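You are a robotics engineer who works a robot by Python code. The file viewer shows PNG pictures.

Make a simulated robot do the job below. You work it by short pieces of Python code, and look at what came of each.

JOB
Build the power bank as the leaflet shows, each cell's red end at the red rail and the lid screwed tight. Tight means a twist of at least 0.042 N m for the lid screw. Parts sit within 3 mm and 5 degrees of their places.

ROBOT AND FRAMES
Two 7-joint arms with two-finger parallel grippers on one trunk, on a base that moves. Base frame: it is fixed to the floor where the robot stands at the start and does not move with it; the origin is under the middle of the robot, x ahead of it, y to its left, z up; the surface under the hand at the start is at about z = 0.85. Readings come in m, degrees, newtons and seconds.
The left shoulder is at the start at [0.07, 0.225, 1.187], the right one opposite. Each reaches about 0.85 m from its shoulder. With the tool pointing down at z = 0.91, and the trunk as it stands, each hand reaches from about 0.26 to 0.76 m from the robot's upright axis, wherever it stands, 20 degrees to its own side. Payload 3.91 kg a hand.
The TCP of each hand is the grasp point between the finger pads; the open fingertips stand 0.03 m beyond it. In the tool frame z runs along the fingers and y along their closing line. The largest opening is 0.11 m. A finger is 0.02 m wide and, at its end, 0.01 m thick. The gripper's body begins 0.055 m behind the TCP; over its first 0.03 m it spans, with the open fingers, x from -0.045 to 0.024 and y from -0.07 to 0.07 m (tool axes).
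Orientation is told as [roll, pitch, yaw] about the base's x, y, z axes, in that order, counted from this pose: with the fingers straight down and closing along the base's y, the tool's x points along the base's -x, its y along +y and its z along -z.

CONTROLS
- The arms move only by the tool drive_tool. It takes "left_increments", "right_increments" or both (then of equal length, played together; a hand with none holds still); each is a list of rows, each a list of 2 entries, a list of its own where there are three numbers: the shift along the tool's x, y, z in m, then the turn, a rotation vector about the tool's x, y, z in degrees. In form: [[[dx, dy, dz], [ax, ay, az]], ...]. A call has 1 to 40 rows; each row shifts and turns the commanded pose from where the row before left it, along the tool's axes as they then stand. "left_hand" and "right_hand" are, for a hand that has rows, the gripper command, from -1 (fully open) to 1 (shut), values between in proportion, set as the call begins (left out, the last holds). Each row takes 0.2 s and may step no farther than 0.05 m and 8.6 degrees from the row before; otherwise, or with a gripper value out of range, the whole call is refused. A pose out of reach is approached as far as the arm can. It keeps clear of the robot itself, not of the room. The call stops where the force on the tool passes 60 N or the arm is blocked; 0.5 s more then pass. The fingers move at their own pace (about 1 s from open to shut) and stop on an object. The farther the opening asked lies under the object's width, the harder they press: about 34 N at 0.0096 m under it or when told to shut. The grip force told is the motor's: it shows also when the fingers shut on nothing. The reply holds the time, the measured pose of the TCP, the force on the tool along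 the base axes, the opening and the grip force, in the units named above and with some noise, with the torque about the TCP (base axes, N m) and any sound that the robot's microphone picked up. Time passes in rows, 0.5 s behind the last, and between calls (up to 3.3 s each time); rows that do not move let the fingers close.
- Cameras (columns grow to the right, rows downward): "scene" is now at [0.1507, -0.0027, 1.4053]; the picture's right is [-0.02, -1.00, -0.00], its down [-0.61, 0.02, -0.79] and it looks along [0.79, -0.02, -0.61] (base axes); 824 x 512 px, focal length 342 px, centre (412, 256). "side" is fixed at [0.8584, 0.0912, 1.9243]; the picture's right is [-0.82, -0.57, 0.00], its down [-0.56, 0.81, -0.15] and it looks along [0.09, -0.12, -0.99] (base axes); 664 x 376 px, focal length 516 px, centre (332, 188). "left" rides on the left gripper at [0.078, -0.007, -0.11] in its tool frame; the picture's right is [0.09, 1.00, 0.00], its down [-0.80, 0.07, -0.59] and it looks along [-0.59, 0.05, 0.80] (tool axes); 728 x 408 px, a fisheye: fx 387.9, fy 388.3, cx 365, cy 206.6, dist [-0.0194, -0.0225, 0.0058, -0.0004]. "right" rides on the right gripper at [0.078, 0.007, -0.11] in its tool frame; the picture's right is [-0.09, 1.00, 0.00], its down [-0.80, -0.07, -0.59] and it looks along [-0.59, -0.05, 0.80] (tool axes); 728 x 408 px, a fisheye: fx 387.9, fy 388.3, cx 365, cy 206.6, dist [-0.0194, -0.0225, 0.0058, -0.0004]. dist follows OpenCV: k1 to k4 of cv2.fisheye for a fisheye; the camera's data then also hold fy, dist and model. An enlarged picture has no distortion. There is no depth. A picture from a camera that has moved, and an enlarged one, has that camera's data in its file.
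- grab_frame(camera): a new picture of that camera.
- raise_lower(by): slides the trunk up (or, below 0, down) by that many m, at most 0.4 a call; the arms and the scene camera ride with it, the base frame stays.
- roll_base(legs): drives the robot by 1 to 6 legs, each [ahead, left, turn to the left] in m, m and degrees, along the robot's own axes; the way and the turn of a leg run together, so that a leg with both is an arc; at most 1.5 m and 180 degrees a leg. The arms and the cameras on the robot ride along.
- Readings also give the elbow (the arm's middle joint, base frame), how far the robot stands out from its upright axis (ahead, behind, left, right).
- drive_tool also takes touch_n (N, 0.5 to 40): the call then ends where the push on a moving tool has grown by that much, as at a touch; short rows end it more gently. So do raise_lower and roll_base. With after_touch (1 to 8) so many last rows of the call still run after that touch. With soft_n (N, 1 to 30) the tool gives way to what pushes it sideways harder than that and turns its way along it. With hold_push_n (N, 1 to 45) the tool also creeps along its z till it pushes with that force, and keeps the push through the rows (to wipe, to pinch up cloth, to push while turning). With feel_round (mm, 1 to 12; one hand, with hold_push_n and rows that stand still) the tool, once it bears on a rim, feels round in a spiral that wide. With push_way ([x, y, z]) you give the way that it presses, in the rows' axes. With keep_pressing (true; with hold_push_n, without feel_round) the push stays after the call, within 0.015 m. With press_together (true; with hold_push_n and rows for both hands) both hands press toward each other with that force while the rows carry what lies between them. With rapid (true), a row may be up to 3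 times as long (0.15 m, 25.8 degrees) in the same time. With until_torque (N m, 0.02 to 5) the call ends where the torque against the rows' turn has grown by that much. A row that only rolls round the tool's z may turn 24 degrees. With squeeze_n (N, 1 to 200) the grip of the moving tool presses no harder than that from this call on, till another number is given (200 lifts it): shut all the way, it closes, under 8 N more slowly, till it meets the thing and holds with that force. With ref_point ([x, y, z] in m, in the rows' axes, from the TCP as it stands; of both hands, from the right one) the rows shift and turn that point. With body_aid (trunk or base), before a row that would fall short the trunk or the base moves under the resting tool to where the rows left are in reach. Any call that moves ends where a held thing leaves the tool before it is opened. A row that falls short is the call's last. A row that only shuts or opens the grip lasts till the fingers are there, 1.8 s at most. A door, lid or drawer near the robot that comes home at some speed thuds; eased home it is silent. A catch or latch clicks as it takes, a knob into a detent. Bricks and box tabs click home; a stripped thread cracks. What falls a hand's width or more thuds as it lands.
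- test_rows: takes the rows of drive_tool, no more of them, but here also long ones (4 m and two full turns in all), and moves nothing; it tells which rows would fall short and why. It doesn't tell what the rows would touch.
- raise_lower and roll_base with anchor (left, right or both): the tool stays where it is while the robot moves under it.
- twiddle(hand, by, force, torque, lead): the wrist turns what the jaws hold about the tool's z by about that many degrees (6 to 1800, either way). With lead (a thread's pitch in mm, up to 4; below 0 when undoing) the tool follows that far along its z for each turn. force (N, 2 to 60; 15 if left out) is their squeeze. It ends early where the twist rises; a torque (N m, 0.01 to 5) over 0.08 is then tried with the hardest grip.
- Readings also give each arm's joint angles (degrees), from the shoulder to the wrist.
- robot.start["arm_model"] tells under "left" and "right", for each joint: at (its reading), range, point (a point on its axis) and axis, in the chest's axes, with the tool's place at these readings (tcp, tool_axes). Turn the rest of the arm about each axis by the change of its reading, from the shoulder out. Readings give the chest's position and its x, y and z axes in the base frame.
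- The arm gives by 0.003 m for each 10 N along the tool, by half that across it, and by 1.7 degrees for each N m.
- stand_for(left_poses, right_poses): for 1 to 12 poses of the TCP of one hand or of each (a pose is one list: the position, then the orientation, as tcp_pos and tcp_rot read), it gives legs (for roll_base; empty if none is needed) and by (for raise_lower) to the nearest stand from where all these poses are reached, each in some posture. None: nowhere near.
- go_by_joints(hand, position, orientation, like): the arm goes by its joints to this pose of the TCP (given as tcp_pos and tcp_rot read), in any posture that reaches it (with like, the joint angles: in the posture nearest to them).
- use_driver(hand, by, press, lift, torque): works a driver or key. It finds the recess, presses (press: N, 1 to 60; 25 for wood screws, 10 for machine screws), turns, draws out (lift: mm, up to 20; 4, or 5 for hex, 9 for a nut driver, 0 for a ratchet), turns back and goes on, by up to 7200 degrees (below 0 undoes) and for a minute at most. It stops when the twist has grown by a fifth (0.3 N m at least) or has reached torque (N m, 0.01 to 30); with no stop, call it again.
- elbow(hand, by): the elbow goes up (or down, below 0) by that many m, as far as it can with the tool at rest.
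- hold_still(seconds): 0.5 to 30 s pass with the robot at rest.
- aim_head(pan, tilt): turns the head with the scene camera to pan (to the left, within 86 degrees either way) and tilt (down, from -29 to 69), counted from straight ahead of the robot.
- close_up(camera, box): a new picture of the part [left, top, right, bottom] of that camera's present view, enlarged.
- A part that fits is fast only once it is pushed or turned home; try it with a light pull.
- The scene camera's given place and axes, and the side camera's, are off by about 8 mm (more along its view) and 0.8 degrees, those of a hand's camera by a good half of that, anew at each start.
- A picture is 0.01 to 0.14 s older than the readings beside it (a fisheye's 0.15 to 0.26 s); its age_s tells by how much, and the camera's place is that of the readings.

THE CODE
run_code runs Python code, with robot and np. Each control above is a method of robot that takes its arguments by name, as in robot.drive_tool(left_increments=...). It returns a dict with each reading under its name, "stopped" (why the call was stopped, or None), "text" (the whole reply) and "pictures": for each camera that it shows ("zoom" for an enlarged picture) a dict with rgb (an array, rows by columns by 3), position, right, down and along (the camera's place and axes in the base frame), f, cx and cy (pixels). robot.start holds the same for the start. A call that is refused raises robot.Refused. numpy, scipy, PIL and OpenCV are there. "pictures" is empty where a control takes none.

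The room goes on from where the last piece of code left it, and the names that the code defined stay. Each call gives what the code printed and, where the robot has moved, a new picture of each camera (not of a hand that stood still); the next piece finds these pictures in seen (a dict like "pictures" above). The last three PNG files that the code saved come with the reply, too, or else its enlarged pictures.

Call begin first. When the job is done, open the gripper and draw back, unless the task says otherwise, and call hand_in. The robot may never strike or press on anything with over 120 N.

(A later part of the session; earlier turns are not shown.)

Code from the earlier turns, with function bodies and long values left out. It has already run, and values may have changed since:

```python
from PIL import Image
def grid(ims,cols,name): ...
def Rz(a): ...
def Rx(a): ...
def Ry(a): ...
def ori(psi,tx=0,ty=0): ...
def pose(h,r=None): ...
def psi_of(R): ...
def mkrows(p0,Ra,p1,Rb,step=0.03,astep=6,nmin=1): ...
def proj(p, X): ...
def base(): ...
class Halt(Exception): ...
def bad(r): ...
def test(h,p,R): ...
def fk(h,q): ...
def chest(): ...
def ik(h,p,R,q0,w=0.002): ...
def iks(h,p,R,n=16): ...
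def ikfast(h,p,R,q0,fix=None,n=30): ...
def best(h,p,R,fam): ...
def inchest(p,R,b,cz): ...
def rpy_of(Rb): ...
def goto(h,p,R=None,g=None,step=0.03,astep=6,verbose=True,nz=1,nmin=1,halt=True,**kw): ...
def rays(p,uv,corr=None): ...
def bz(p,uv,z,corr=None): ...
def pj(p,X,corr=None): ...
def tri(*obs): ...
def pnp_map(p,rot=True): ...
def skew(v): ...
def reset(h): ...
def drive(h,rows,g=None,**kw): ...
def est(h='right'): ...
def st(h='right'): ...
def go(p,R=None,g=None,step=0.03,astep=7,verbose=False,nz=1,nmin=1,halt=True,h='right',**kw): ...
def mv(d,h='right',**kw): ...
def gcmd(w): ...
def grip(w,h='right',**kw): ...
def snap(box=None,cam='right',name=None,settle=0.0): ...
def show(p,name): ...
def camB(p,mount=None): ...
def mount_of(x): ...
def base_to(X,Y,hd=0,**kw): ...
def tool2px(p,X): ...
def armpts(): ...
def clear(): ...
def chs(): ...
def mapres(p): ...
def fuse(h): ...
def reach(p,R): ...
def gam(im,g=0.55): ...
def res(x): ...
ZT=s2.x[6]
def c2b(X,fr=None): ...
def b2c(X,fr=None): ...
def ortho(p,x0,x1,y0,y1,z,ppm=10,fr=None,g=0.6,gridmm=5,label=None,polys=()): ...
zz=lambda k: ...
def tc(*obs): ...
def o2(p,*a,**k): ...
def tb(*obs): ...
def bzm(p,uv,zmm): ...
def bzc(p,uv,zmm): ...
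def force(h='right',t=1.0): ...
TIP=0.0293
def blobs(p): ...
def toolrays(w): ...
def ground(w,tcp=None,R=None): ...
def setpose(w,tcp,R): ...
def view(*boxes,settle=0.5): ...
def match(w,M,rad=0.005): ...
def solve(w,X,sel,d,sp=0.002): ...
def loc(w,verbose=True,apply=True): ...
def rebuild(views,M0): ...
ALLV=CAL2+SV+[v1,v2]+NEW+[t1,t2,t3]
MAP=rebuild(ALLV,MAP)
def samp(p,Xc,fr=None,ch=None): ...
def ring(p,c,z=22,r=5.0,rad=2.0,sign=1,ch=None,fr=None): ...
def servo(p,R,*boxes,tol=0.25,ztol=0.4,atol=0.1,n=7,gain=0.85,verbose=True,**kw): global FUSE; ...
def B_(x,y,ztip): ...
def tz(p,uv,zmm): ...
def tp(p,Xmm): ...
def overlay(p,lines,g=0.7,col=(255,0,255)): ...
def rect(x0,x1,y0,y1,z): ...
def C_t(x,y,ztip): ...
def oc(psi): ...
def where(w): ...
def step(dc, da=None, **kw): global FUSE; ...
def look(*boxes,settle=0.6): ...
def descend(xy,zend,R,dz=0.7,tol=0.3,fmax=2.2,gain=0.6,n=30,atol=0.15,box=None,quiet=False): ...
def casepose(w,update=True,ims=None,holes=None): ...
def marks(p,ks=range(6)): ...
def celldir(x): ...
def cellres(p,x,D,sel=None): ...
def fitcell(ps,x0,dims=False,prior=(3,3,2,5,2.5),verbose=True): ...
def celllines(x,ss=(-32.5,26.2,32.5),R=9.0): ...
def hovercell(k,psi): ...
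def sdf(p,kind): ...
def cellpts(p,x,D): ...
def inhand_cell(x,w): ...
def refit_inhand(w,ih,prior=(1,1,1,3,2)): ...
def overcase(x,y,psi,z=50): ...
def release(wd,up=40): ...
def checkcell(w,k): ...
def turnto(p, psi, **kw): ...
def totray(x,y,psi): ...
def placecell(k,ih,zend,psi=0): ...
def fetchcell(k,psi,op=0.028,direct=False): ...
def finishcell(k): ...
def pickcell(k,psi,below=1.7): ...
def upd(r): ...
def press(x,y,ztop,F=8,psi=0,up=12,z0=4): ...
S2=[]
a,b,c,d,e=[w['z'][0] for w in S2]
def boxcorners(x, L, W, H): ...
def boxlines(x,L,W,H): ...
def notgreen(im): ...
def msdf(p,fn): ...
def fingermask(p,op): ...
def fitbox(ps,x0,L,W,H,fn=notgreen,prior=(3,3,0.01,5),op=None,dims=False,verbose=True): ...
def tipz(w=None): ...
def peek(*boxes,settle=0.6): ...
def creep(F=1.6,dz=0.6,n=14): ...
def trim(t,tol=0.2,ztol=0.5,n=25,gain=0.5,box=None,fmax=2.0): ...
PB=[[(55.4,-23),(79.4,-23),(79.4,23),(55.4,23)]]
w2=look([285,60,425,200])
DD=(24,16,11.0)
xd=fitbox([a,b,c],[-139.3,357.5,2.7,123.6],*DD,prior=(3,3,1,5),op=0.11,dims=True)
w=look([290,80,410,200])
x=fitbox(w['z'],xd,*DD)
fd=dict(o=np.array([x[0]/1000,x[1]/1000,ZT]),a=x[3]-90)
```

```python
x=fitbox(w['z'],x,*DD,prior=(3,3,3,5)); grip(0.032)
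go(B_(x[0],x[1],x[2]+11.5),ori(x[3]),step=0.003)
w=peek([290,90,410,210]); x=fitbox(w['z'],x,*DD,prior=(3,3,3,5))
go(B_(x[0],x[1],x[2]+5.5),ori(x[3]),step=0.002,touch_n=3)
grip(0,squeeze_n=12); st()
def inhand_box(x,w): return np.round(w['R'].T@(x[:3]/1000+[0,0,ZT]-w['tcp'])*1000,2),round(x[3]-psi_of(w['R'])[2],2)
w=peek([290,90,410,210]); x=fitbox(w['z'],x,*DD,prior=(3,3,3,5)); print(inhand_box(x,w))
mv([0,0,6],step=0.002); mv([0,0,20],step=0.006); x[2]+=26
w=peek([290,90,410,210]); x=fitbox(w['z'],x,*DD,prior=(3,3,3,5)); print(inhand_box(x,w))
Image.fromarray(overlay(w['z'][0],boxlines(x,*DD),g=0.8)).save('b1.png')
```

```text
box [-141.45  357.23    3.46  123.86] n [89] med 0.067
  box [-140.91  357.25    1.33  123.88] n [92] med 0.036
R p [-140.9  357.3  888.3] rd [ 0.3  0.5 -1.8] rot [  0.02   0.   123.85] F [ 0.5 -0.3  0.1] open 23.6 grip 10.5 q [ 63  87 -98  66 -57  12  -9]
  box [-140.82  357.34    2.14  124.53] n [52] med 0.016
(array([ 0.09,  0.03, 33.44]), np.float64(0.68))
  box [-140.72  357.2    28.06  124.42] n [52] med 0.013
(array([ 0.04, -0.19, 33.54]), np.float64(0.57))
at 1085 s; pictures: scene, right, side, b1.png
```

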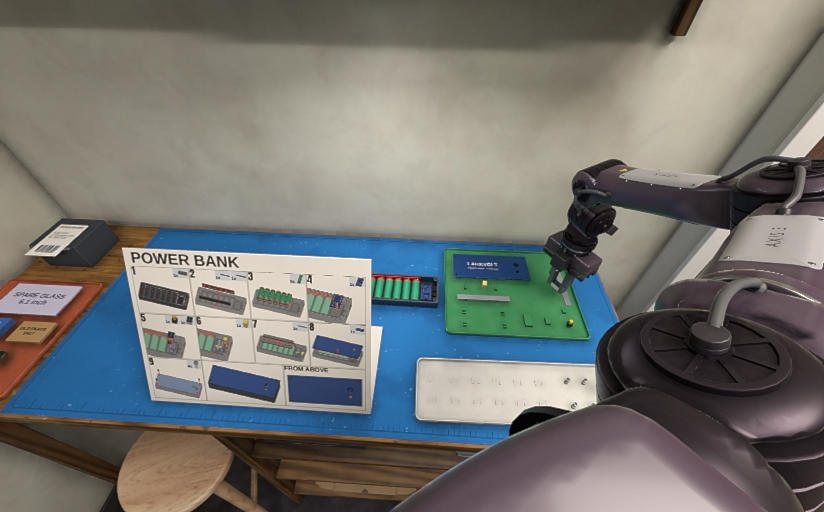

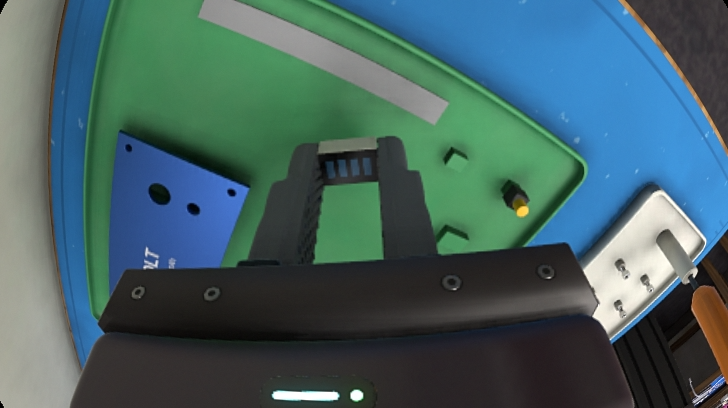

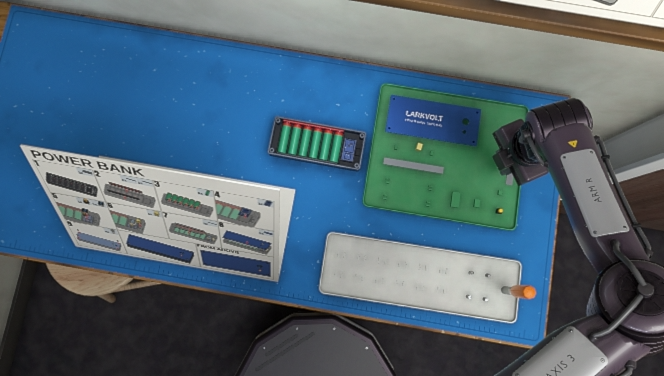

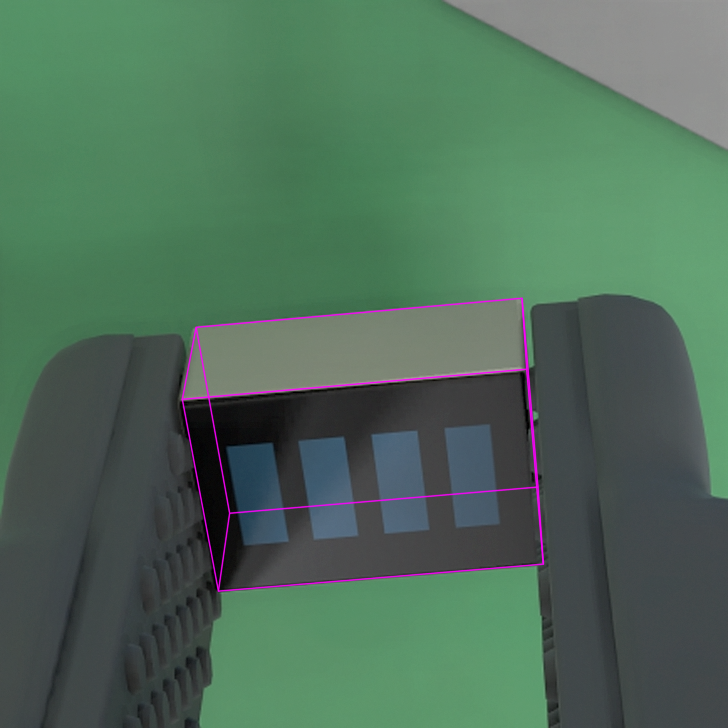

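```python
print(tz(w['z'][0],[(227,446),(243,545),(490,424),(499,524)],22.5)); print(tz(w['z'][0],[(195,327),(523,298)],33.5))
mv([0,0,30],step=0.012)
go([-0.30,0.36,0.94],ori(105),step=0.015); go(C_t(67.35,8,55),oc(89.6),step=0.015); go(C_t(67.35,8,28),step=0.006)
w=look([275,40,445,210]); casepose(w,False)
go(C_t(67.3,8,21),step=0.003)
w=trim((67.3,8.0,18.0),tol=0.3,ztol=0.7,box=[290,90,410,210])
Image.fromarray(overlay(w['z'][0],[rect(59.0,75.75,-4.4,20.4,12.6)])).save('b0.png')
```

```text
[[ 3.99 -9.71 22.5 ]
 [-4.25 -9.74 22.5 ]
 [ 4.12  8.89 22.5 ]
 [-4.11  8.92 22.5 ]]
[[  7.97 -12.34  33.5 ]
 [  8.19  11.81  33.5 ]]
  case shift [-0.1   0.14] -0.09 n 2 res 0.0
  trim 6 [[0.09, -0.05, -0.91, -0.9], [-0.37, -0.09, -0.02, 0.0], [0.22, -0.19, -0.18, -0.2]] [67.08  8.19 18.18  0.13 -0.22 89.73]
at 1102 s; pictures: scene, right, side, b0.png
```

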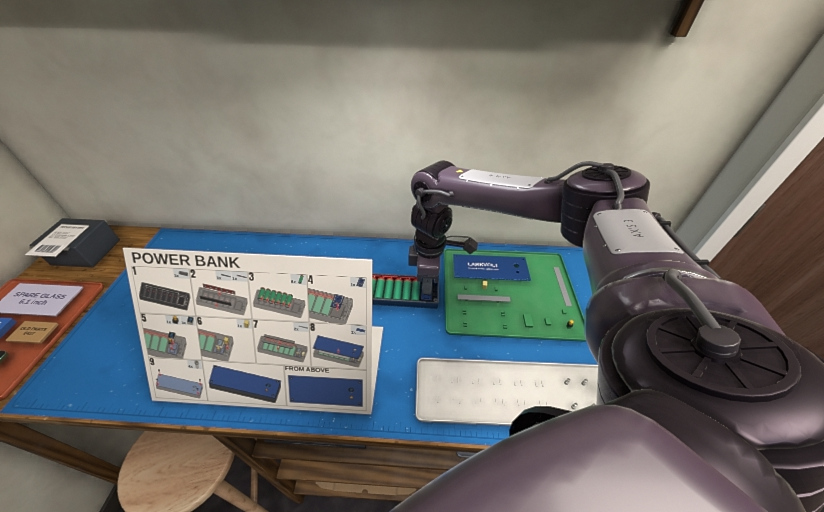

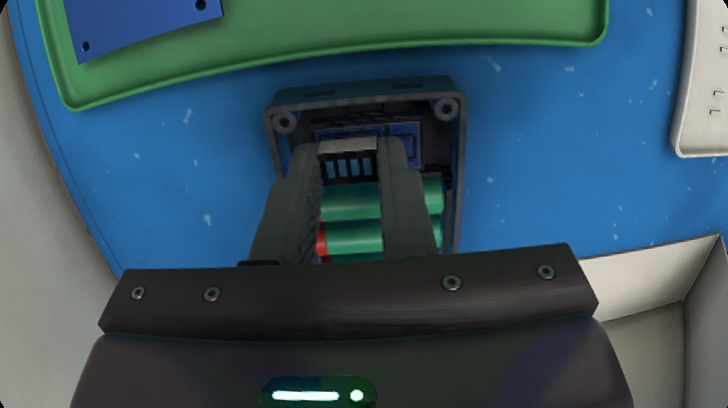

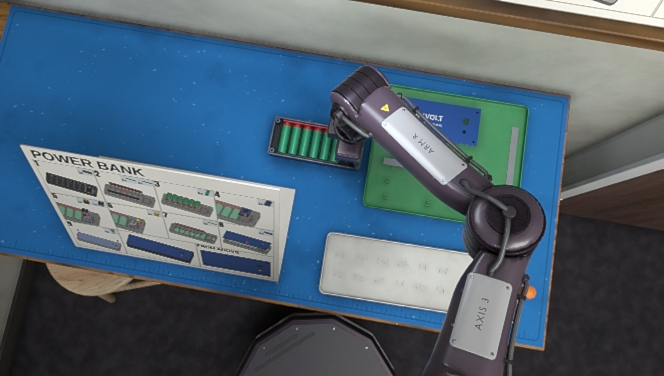

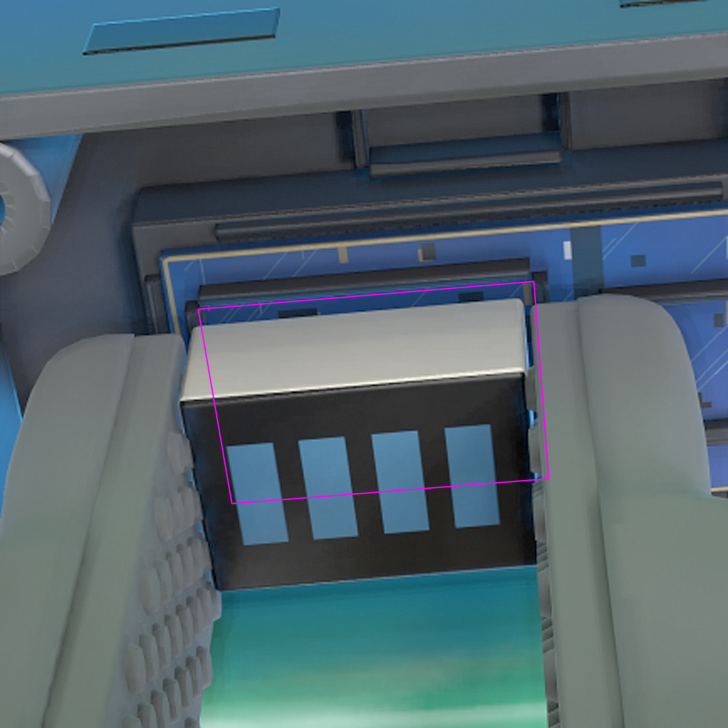

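```python
w=descend((67.45,7.72),14.0,oc(89.7),dz=0.6,tol=0.3,atol=0.3,gain=0.45,box=[290,90,410,210],n=30,fmax=2.5)
Image.fromarray(overlay(w['z'][0],[rect(59.0,75.75,-4.4,20.4,12.6)])).save('b1.png')
```

```text
[67.14  8.16 18.14] 89.73 [-0.  -0.5 -0.1] 26
   [67.16  8.17 18.15] 89.73 [ 0.4  0.7 -0.3] 26
   [67.14  8.17 18.15] 89.73 [-0.7 -0.   0.6] 28
   [67.14  8.17 18.14] 89.73 [ 0.3  0.4 -0.3] 27
   [67.15  8.17 18.14] 89.74 [-0.   0.4  0. ] 26
   [67.8   7.32 18.23] 89.72 [-0.5  0.4 -0.1] 27
   [67.69  7.36 18.27] 89.75 [-0.1 -0.7  0.1] 29
   [67.72  7.32 18.27] 89.73 [-0.1  0.6  0.3] 26
   [66.98  8.13 18.4 ] 89.73 [-0.3  0.7  0.2] 26
   [67.65  7.35 18.48] 89.74 [-0.6  0.7 -0.8] 29
   [66.97  8.25 18.68] 89.74 [0.1 0.3 0.7] 28
   [67.05  8.31 18.65] 89.72 [0.7 0.8 0.2] 27
   [67.04  8.29 18.63] 89.73 [ 0.1 -0.3  0.4] 27
   [67.9   7.56 18.4 ] 89.74 [ 1.  -0.5 -0.3] 27
   [67.87  7.65 18.4 ] 89.75 [ 0.2 -0.8 -0.3] 28
   [67.89  7.57 18.41] 89.73 [-0.7  0.8  0.9] 27
   [67.29  7.62 18.57] 89.73 [ 0.7  0.1 -0.5] 27
   [67.86  6.74 17.65] 89.73 [ 0.5  0.3 -0.6] 28
   [67.22  7.75 17.82] 89.74 [0.7 0.1 0. ] 28
   [67.75  7.9  16.86] 89.73 [0.  0.1 0.6] 27
   [67.2   7.87 15.95] 89.73 [-0.1 -0.2  0.8] 28
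   [67.72  8.01 15.03] 89.73 [-0.1 -0.4  0.3] 27
   [67.12  8.12 15.17] 89.74 [ 0.4 -0.2  0.1] 29
   [67.17  8.14 15.13] 89.75 [-0.8  0.7  0.4] 29
   [67.14  8.05 15.15] 89.73 [ 1.2  0.1 -1. ] 28
   [67.76  7.17 15.25] 89.73 [-0.8 -0.1 -0.6] 28
   [67.69  7.17 15.26] 89.73 [-0.   0.1  0.8] 26
   [67.66  7.34 14.53] 89.73 [ 0.1 -0.3  0. ] 27
   [67.67  7.41 14.52] 89.75 [-0.   0.2 -1.5] 29
   [67.66  7.34 14.53] 89.73 [-0.7 -0.9 -0.2] 27
at 1136 s; pictures: scene, right, side, b1.png
```

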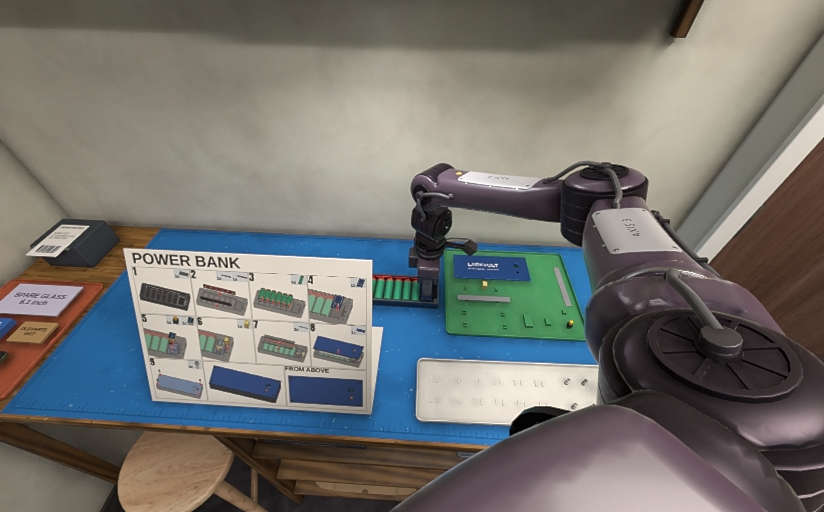

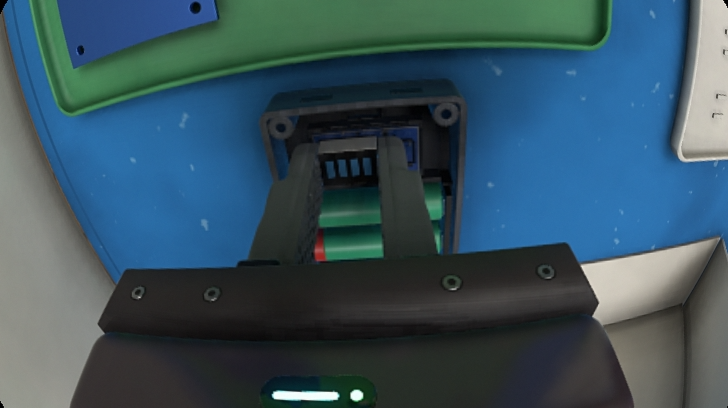

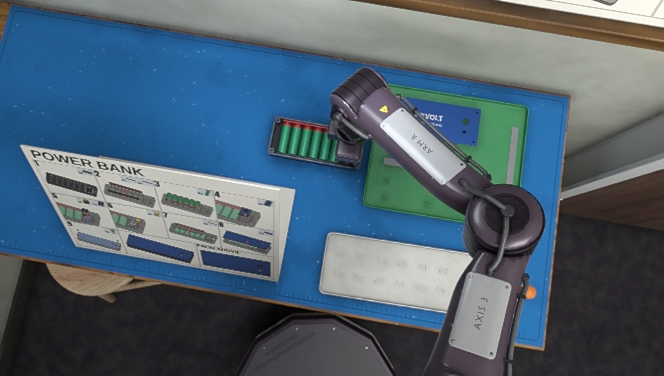

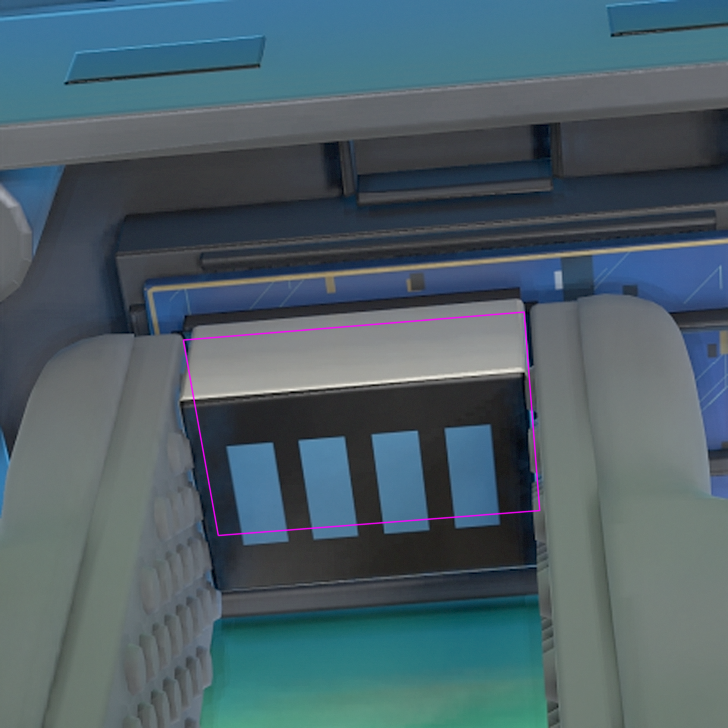

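```python
ims=[]
for i in range(4):
    step([0,0.1,-0.6]); w=look([310,115,370,175],settle=1.0); print(where(w),np.round(w['F'],1))
    ims.append(overlay(w['z'][0],[rect(59.0,75.75,-4.4,20.4,12.6)])[150:450])
    if w['F'][2]>2: break
grid(ims,2,'b0.png')
```

```text
[67.6   7.53 14.01  0.14 -0.21 89.75] [0.1 0.  0.5]
[67.    8.56 14.13  0.15 -0.2  89.75] [ 0.   0.3 -0.7]
[67.34  8.58 13.79  0.1  -0.21 89.73] [1.1 1.2 2.7]
at 1140 s; pictures: scene, side, b0.png
```

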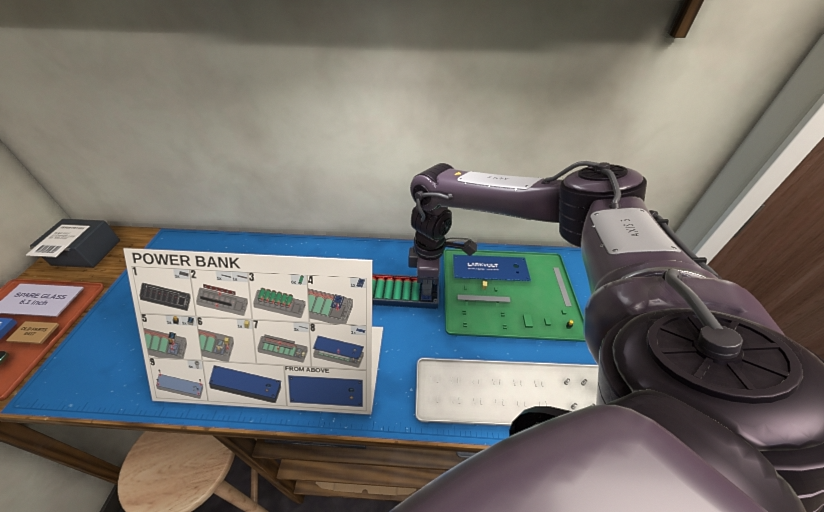

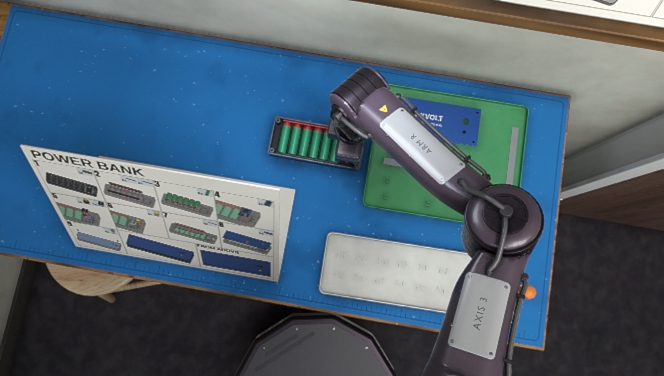

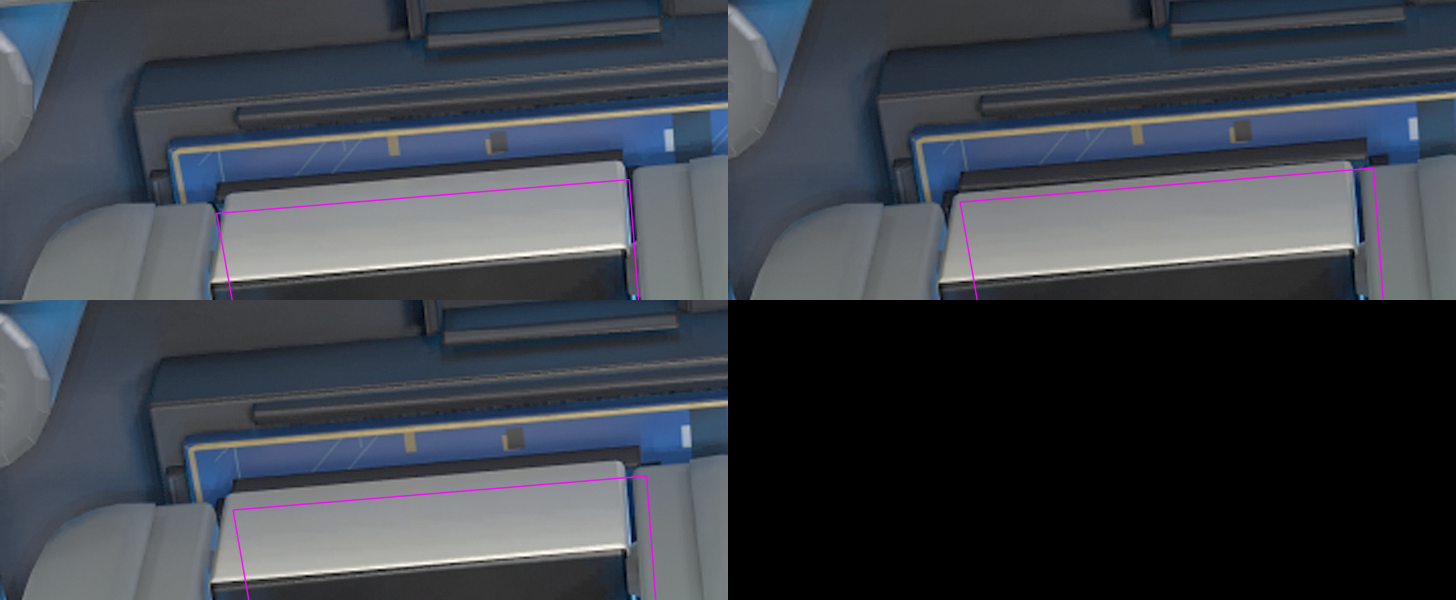

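```python
step([0,0,1.5]); step([-1.5,-0.4,0])
w=trim((65.8,8.0,14.5),tol=0.3,ztol=0.6,box=[310,115,370,175]); ims=[overlay(w['z'][0],[rect(59.0,75.75,-4.4,20.4,12.6)])[150:450]]
for i in range(5):
    c=where(w); step([(65.8-c[0])*0.3,(8-c[1])*0.3,-0.6]); w=look([310,115,370,175],settle=1.0); print(where(w),np.round(w['F'],1))
    ims.append(overlay(w['z'][0],[rect(59.0,75.75,-4.4,20.4,12.6)])[150:450])
    if w['F'][2]>1.6 or where(w)[2]<12.9: break
grid([ims[0],ims[-1]],2,'b1.png')
```

```text
trim 3 [[-0.17, 0.33, 0.26, -0.2], [-0.08, 0.12, -0.96, 0.1], [-0.1, -0.02, -0.15, 1.4]] [65.9   8.02 14.65  0.14 -0.22 89.74]
[65.35  8.11 13.74  0.12 -0.21 89.73] [-1.2 -0.1 -0.3]
[65.86  8.24 12.84  0.13 -0.18 89.75] [-0.2 -0.9 -0.4]
at 1149 s; pictures: scene, side, b1.png
```

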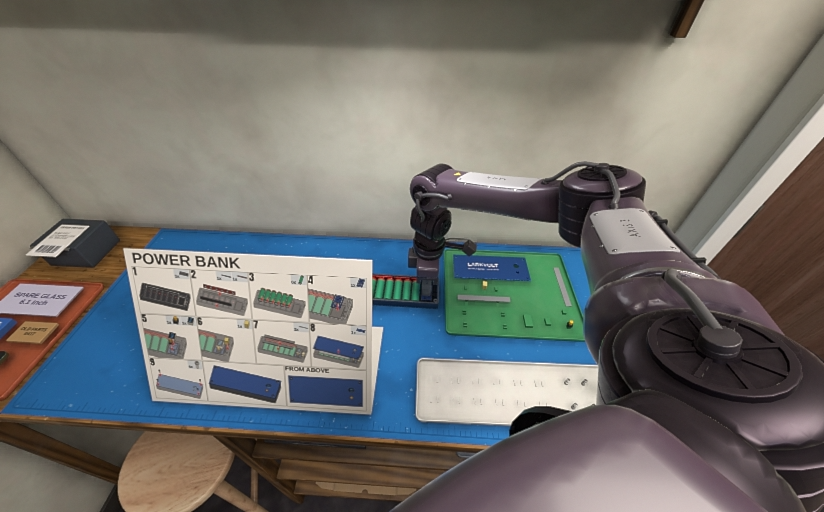

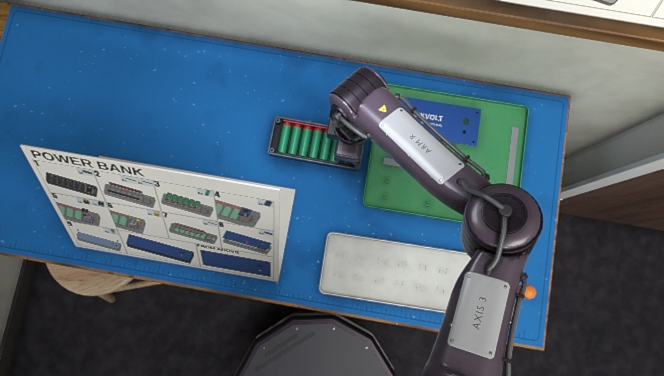

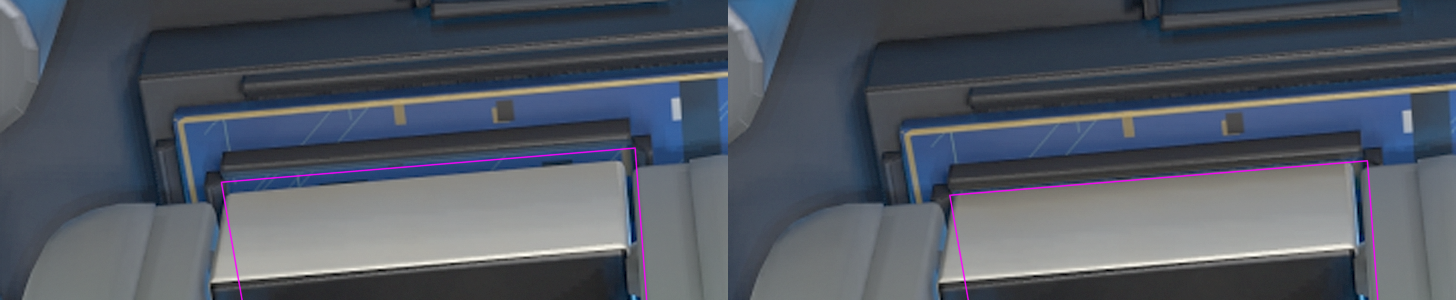

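```python
grip(0.028); mv([0,0,18],step=0.004); grip(0.05); w=look([290,70,410,190]); a0=gam(w['z'][0]['rgb'])
go(C_t(67.4,8,34),g=1.0,squeeze_n=10); press(67.4,8,21,F=7,up=12,z0=4,psi=90)
go(C_t(67.4,0,36),oc(0),g=gcmd(0.06)); w=look([285,60,425,200]); casepose(w,False)
grid([a0,gam(w['z'][0]['rgb'])],2,'b0.png')
```

```text
>> heard: snap
  press [67.83  7.68 21.79] [-0.4 -0.4  2.9]
  case shift [0.  0.2] 0.1 n 3 res 0.1
at 1166 s; pictures: scene, right, side, b0.png
```

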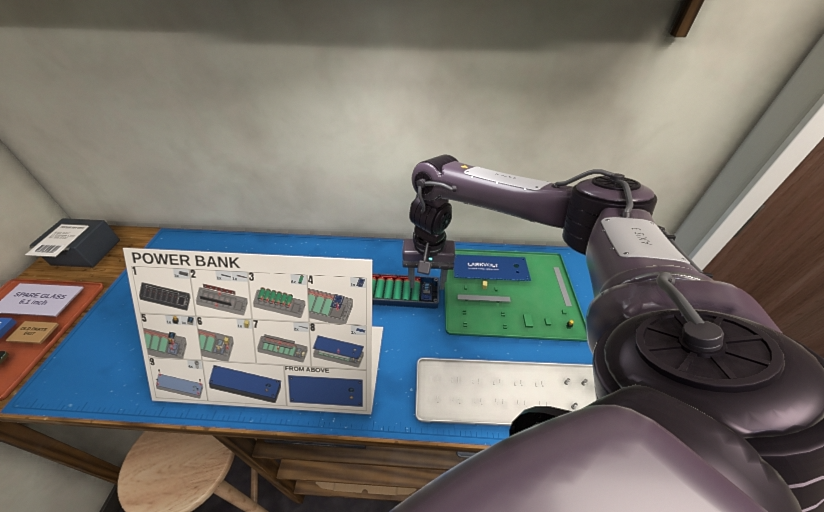

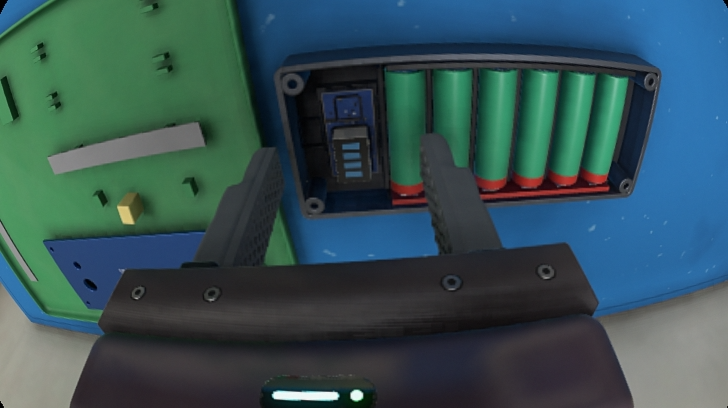

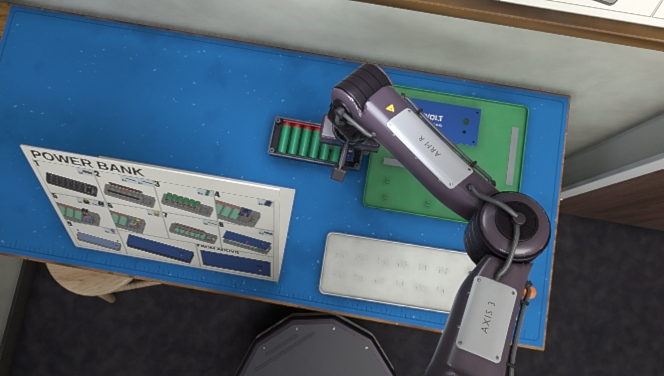

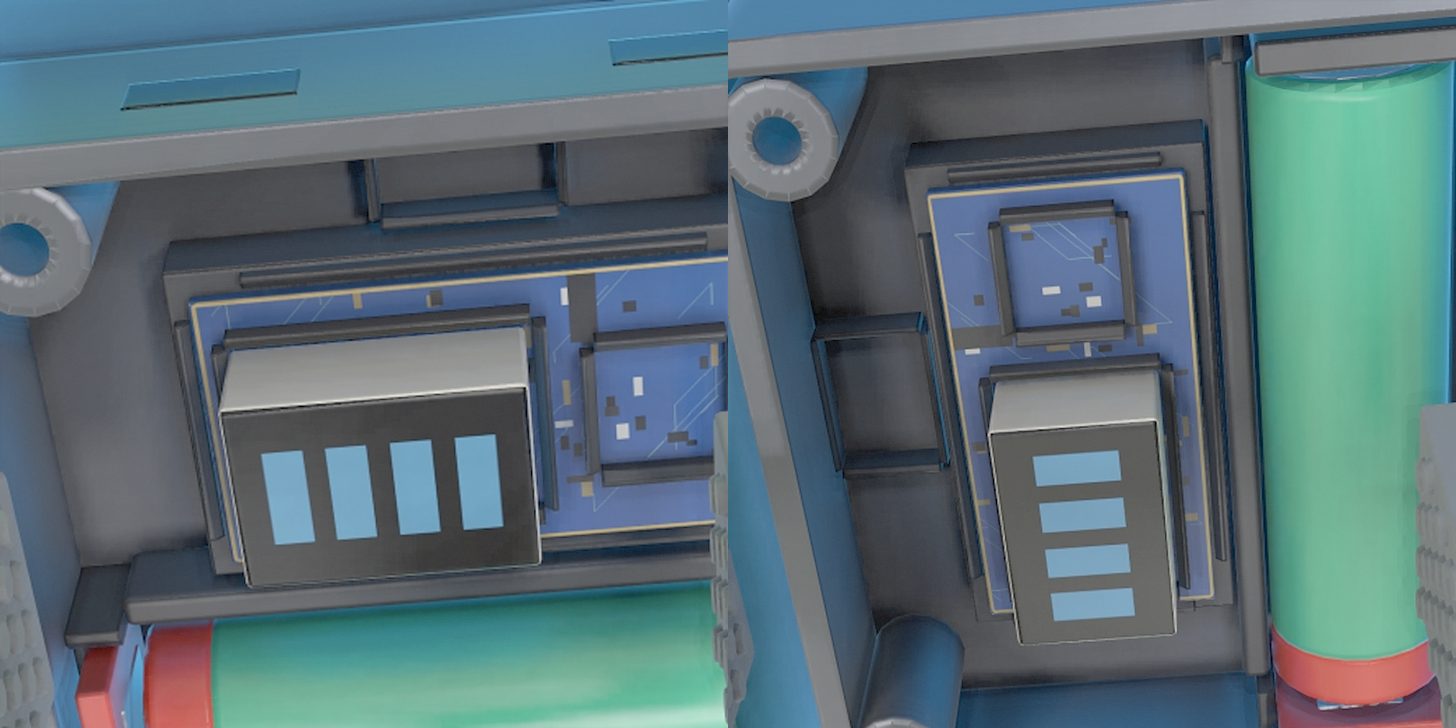

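```python
go(C_t(67.4,0,65),oc(40),g=gcmd(0.05))
S3=[]
for psi in(180,90,0):
    turnto(B_(-113,264,50),psi); go(B_(-113,264,42),step=0.005); w=view([290,60,410,180]); S3.append(w); print(psi,clear(),len(toolrays(w)))
ALLV+=S2[3:][::-1]+S3; MAP=rebuild(ALLV,MAP); MAP=rebuild(ALLV,MAP)
grid([gam(w['z'][0]['rgb'],0.7)[100:600,114:614] for w in S3],3,'b1.png')
w=look(); print(w['n'])
```

```text
180 [np.float64(0.346), np.float64(0.117)] 13
90 [np.float64(0.353), np.float64(0.067)] 17
0 [np.float64(0.346), np.float64(0.065)] 13
map 97 97 obs 886 med 0.1486510441834512
map 97 97 obs 886 med 0.14553442021631668
12
at 1184 s; pictures: scene, right, side, b1.png
```

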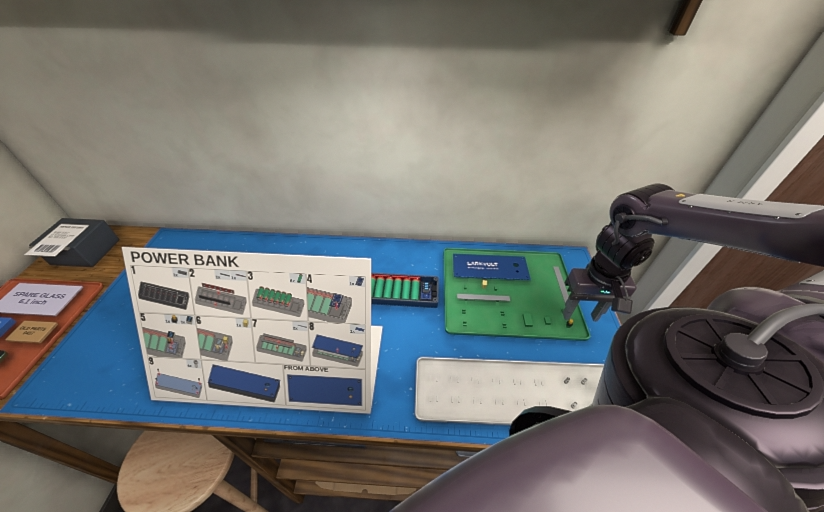

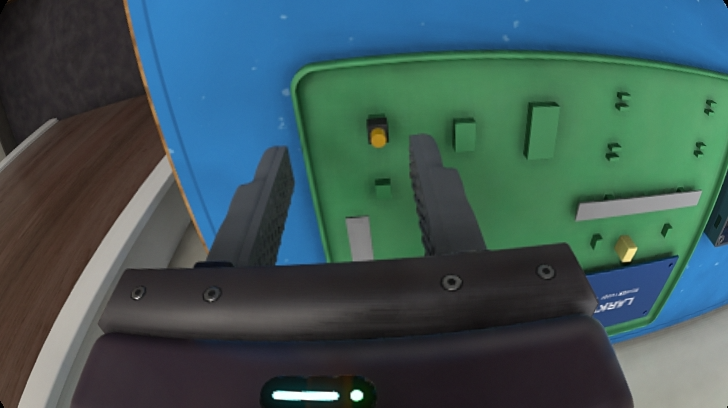

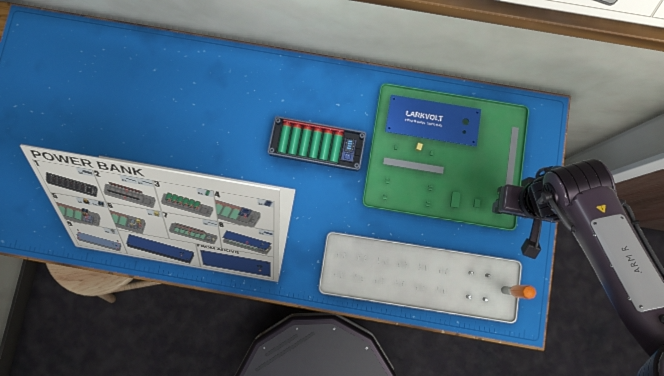

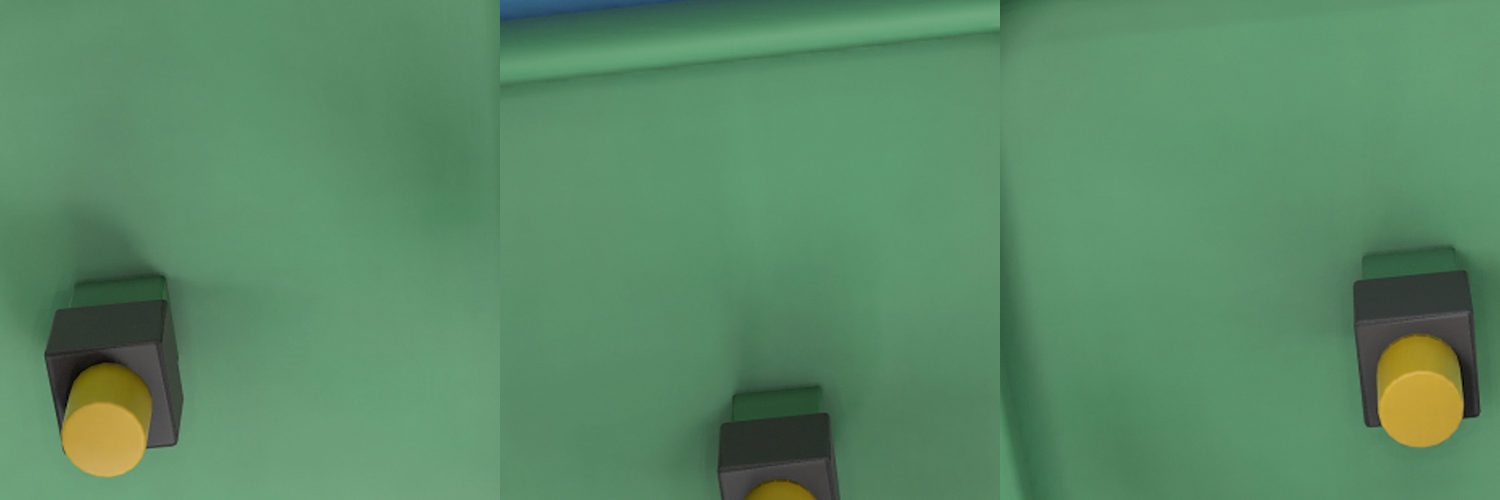

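```python
p1,p2,p3=[w['z'][0] for w in S3]
print('plunger',tb((p1,(218,539)),(p3,(534,509))))
print('top BR',tb((p1,(275,443)),(p2,(331,570)),(p3,(479,527))),'top FR',tb((p1,(292,545)),(p2,(448,560)),(p3,(468,422))),'top BL',tb((p1,(159,454)),(p3,(594,516))))
print('bot BR',tb((p1,(280,400)),(p2,(334,524))),'bot FR',tb((p2,(443,513)),(p3,(467,381))))
```

```text
plunger (array([-126.5,  262.9,   26.8]), array([0.12, 0.12]))
top BR (array([-121.7,  267.8,   19.8]), array([0.03, 0.13, 0.15])) top FR (array([-121.6,  258. ,   19.7]), array([0.23, 0.32, 0.16])) top BL (array([-131.5,  267.6,   19.7]), array([0.03, 0.03]))
bot BR (array([-121.8,  267.9,   11.3]), array([0.08, 0.08])) bot FR (array([-121.5,  258.1,   11.4]), array([0.05, 0.05]))
at 1184 s; pictures: none, as the robot has not moved
```

```python
grip(0.02); T_=B_(-126.55,259.9,15.0); R=ori(0.8)
go(T_+[0,0,0.017],R,step=0.01); w=servo(T_+[0,0,0.016],R,tol=0.7,ztol=1,atol=0.3,n=3)
go(T_,R,step=0.003,touch_n=3); w=servo(T_,R,[290,90,410,210],tol=0.45,ztol=0.4,atol=0.3,n=6,gain=0.6)
grip(0,squeeze_n=14); st(); g0=look([290,90,410,210]); print(g0['n'],np.round(g0['tcp']*1000-[0,0,(ZT+TIP)*1000],2))
mv([0,0,6],step=0.002); mv([0,0,20],step=0.006); g1=look([290,90,410,210])
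grid([gam(g['z'][0]['rgb'])[150:600,130:600] for g in(g0,g1)],2,'b0.png')
```

```text
servo n 13 [[0.07, -0.33, -0.47, 0.15]]
  servo n 12 [[-0.26, 0.85, -0.72, -0.34], [-0.35, 0.86, -0.78, -0.31], [0.33, -0.1, 0.18, 0.16]]
R p [-126.9  260.   896.9] rd [ 1.9 -1.   1.2] rot [-0.1   0.05  0.64] F [-0.7 -0.6 -0.1] open 8.8 grip 20.4 q [  76  105 -112   92  -55    3  118]
12 [-126.54  259.62   14.79]
at 1198 s; pictures: scene, right, side, b0.png
```

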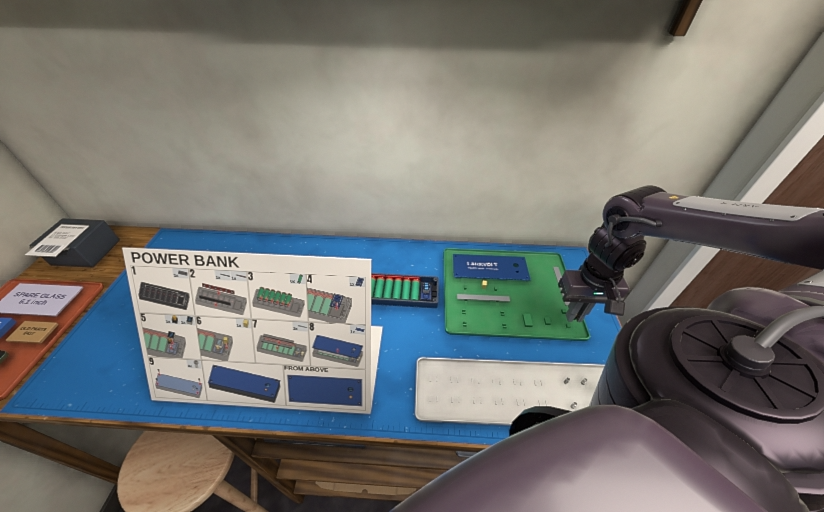

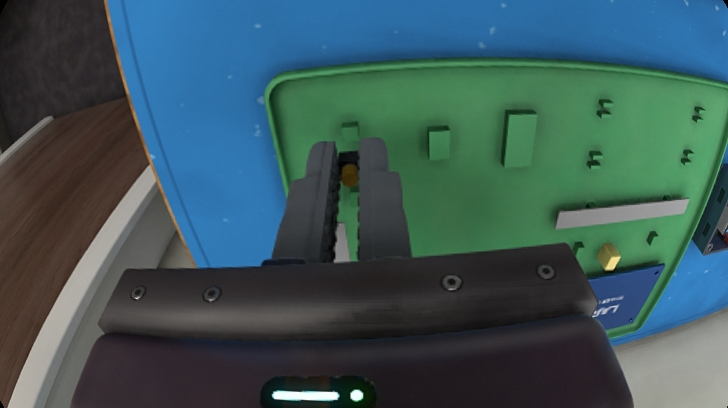

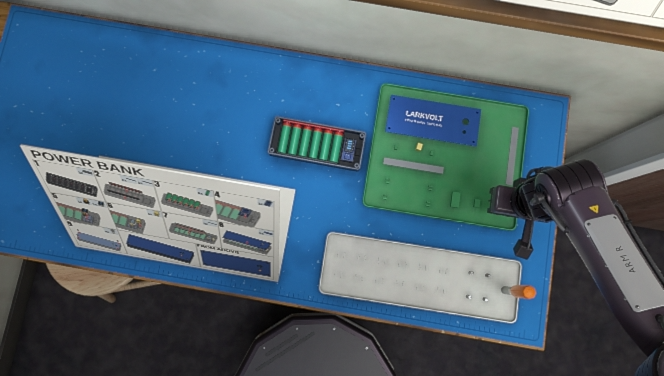

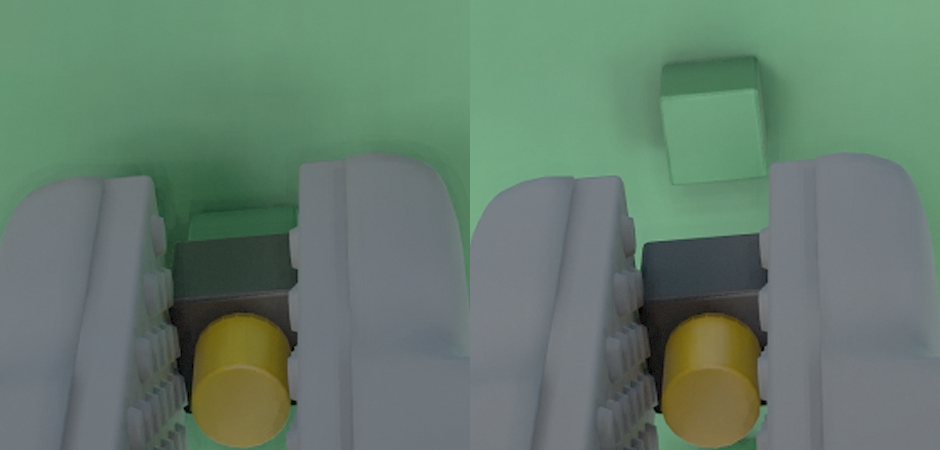

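```python
q=g1['z'][0]; print(tz(q,[(306,392),(420,383.5)],32.75),tz(q,[(371,556)],17.3))
ih=tz(q,[(371,556)],17.3)[0]; e=tz(q,[(360,388)],32.75)[0]; ihx=(ih[0]+e[0]-5)/2; print(ihx)
tx,ty=67.35+ih[1]*0.5,-14.45+ihx
mv([0,20,30],step=0.012); go([-0.30,0.32,0.945],ori(0),step=0.02); go(C_t(tx,ty,55),oc(0),step=0.02); go(C_t(tx,ty,32),step=0.006)
w=look(); casepose(w,False); go(C_t(tx,ty,25),step=0.003); w=look(); go(C_t(tx,ty,19),step=0.002,touch_n=3)
w=trim((tx,ty,16.9),tol=0.3,ztol=0.6,box=[310,110,390,190]); print(tx,ty)
SS=rect(62.0,72.7,-19.8,-9.1,12.6)
Image.fromarray(overlay(w['z'][0],[SS],g=0.6)[150:560,100:600]).save('b1.png')
```

```text
[[ 2.32 -4.81 32.75]
 [ 2.29  3.72 32.75]] [[-2.74 -0.1  17.3 ]]
-2.715
  case shift [-0.1   0.25] 0.05 n 2 res 0.07
  trim 4 [[-0.21, 0.29, -0.96, 0.4], [0.73, 0.32, -0.75, -0.2], [0.19, 0.29, 0.1, 0.1]] [ 67.11 -17.45  16.8    0.02  -0.13   0.2 ]
67.3 -17.165
at 1214 s; pictures: scene, right, side, b1.png
```

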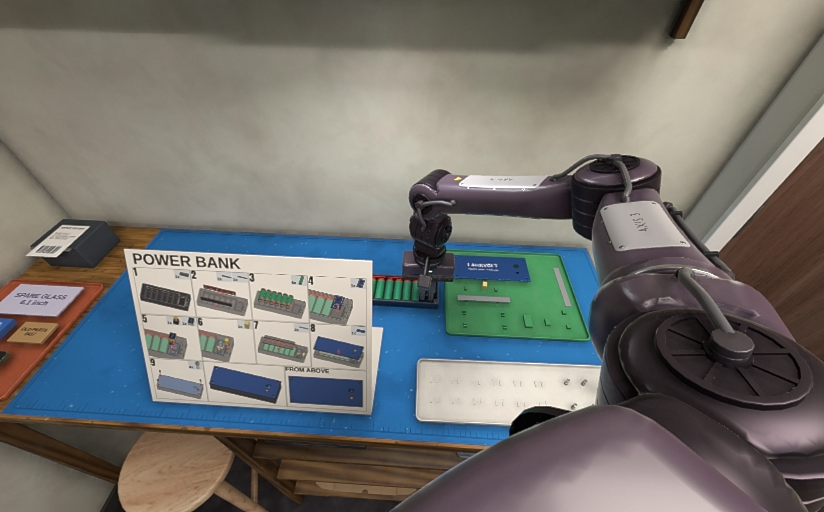

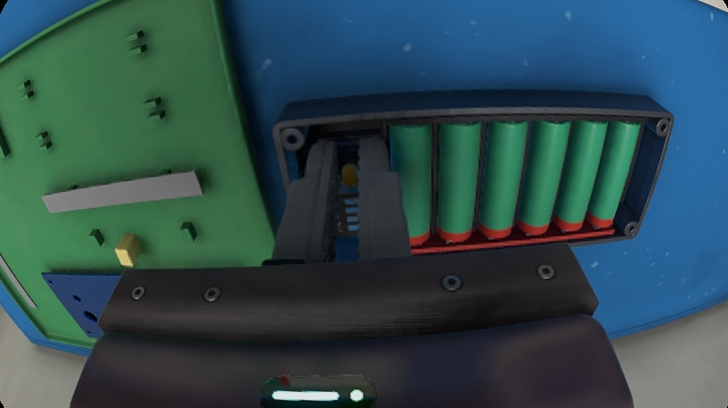

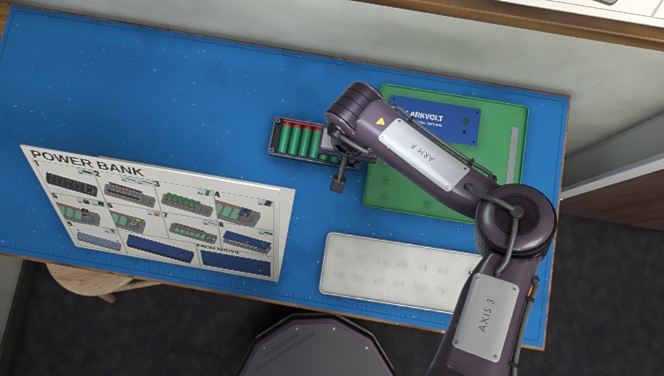

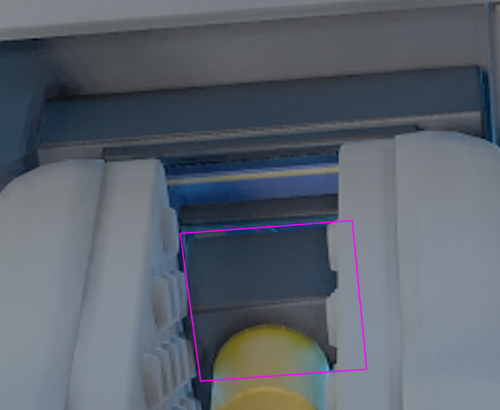

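```python
ty=-17.0
for i in range(12):
    c=where(w); step([(tx-c[0])*0.3,(ty-c[1])*0.3,-0.6]); w=look([310,110,390,190],settle=1.0); print(where(w)[:3],np.round(w['F'],1))
    if w['F'][2]>3.5 or where(w)[2]<12.9: break
Image.fromarray(overlay(w['z'][0],[SS],g=0.6)[150:560,100:600]).save('b0.png')
```

```text
[ 67.6  -17.42  16.95] [-0.5  0.2  0.7]
[ 67.03 -16.46  16.13] [ 0.5 -0.   1.3]
[ 67.48 -16.53  15.34] [-0.9  0.3 -0.4]
[ 67.73 -17.34  14.52] [-1.  -0.1  0.8]
[ 67.79 -17.35  14.52] [-1.7  0.6 -0.5]
   >> heard: snap
[ 67.27 -16.89  14.41] [-0.1 -1.7  2.6]
[ 67.27 -16.9   14.59] [-0.3 -1.1  4.4]
at 1225 s; pictures: scene, side, b0.png
```

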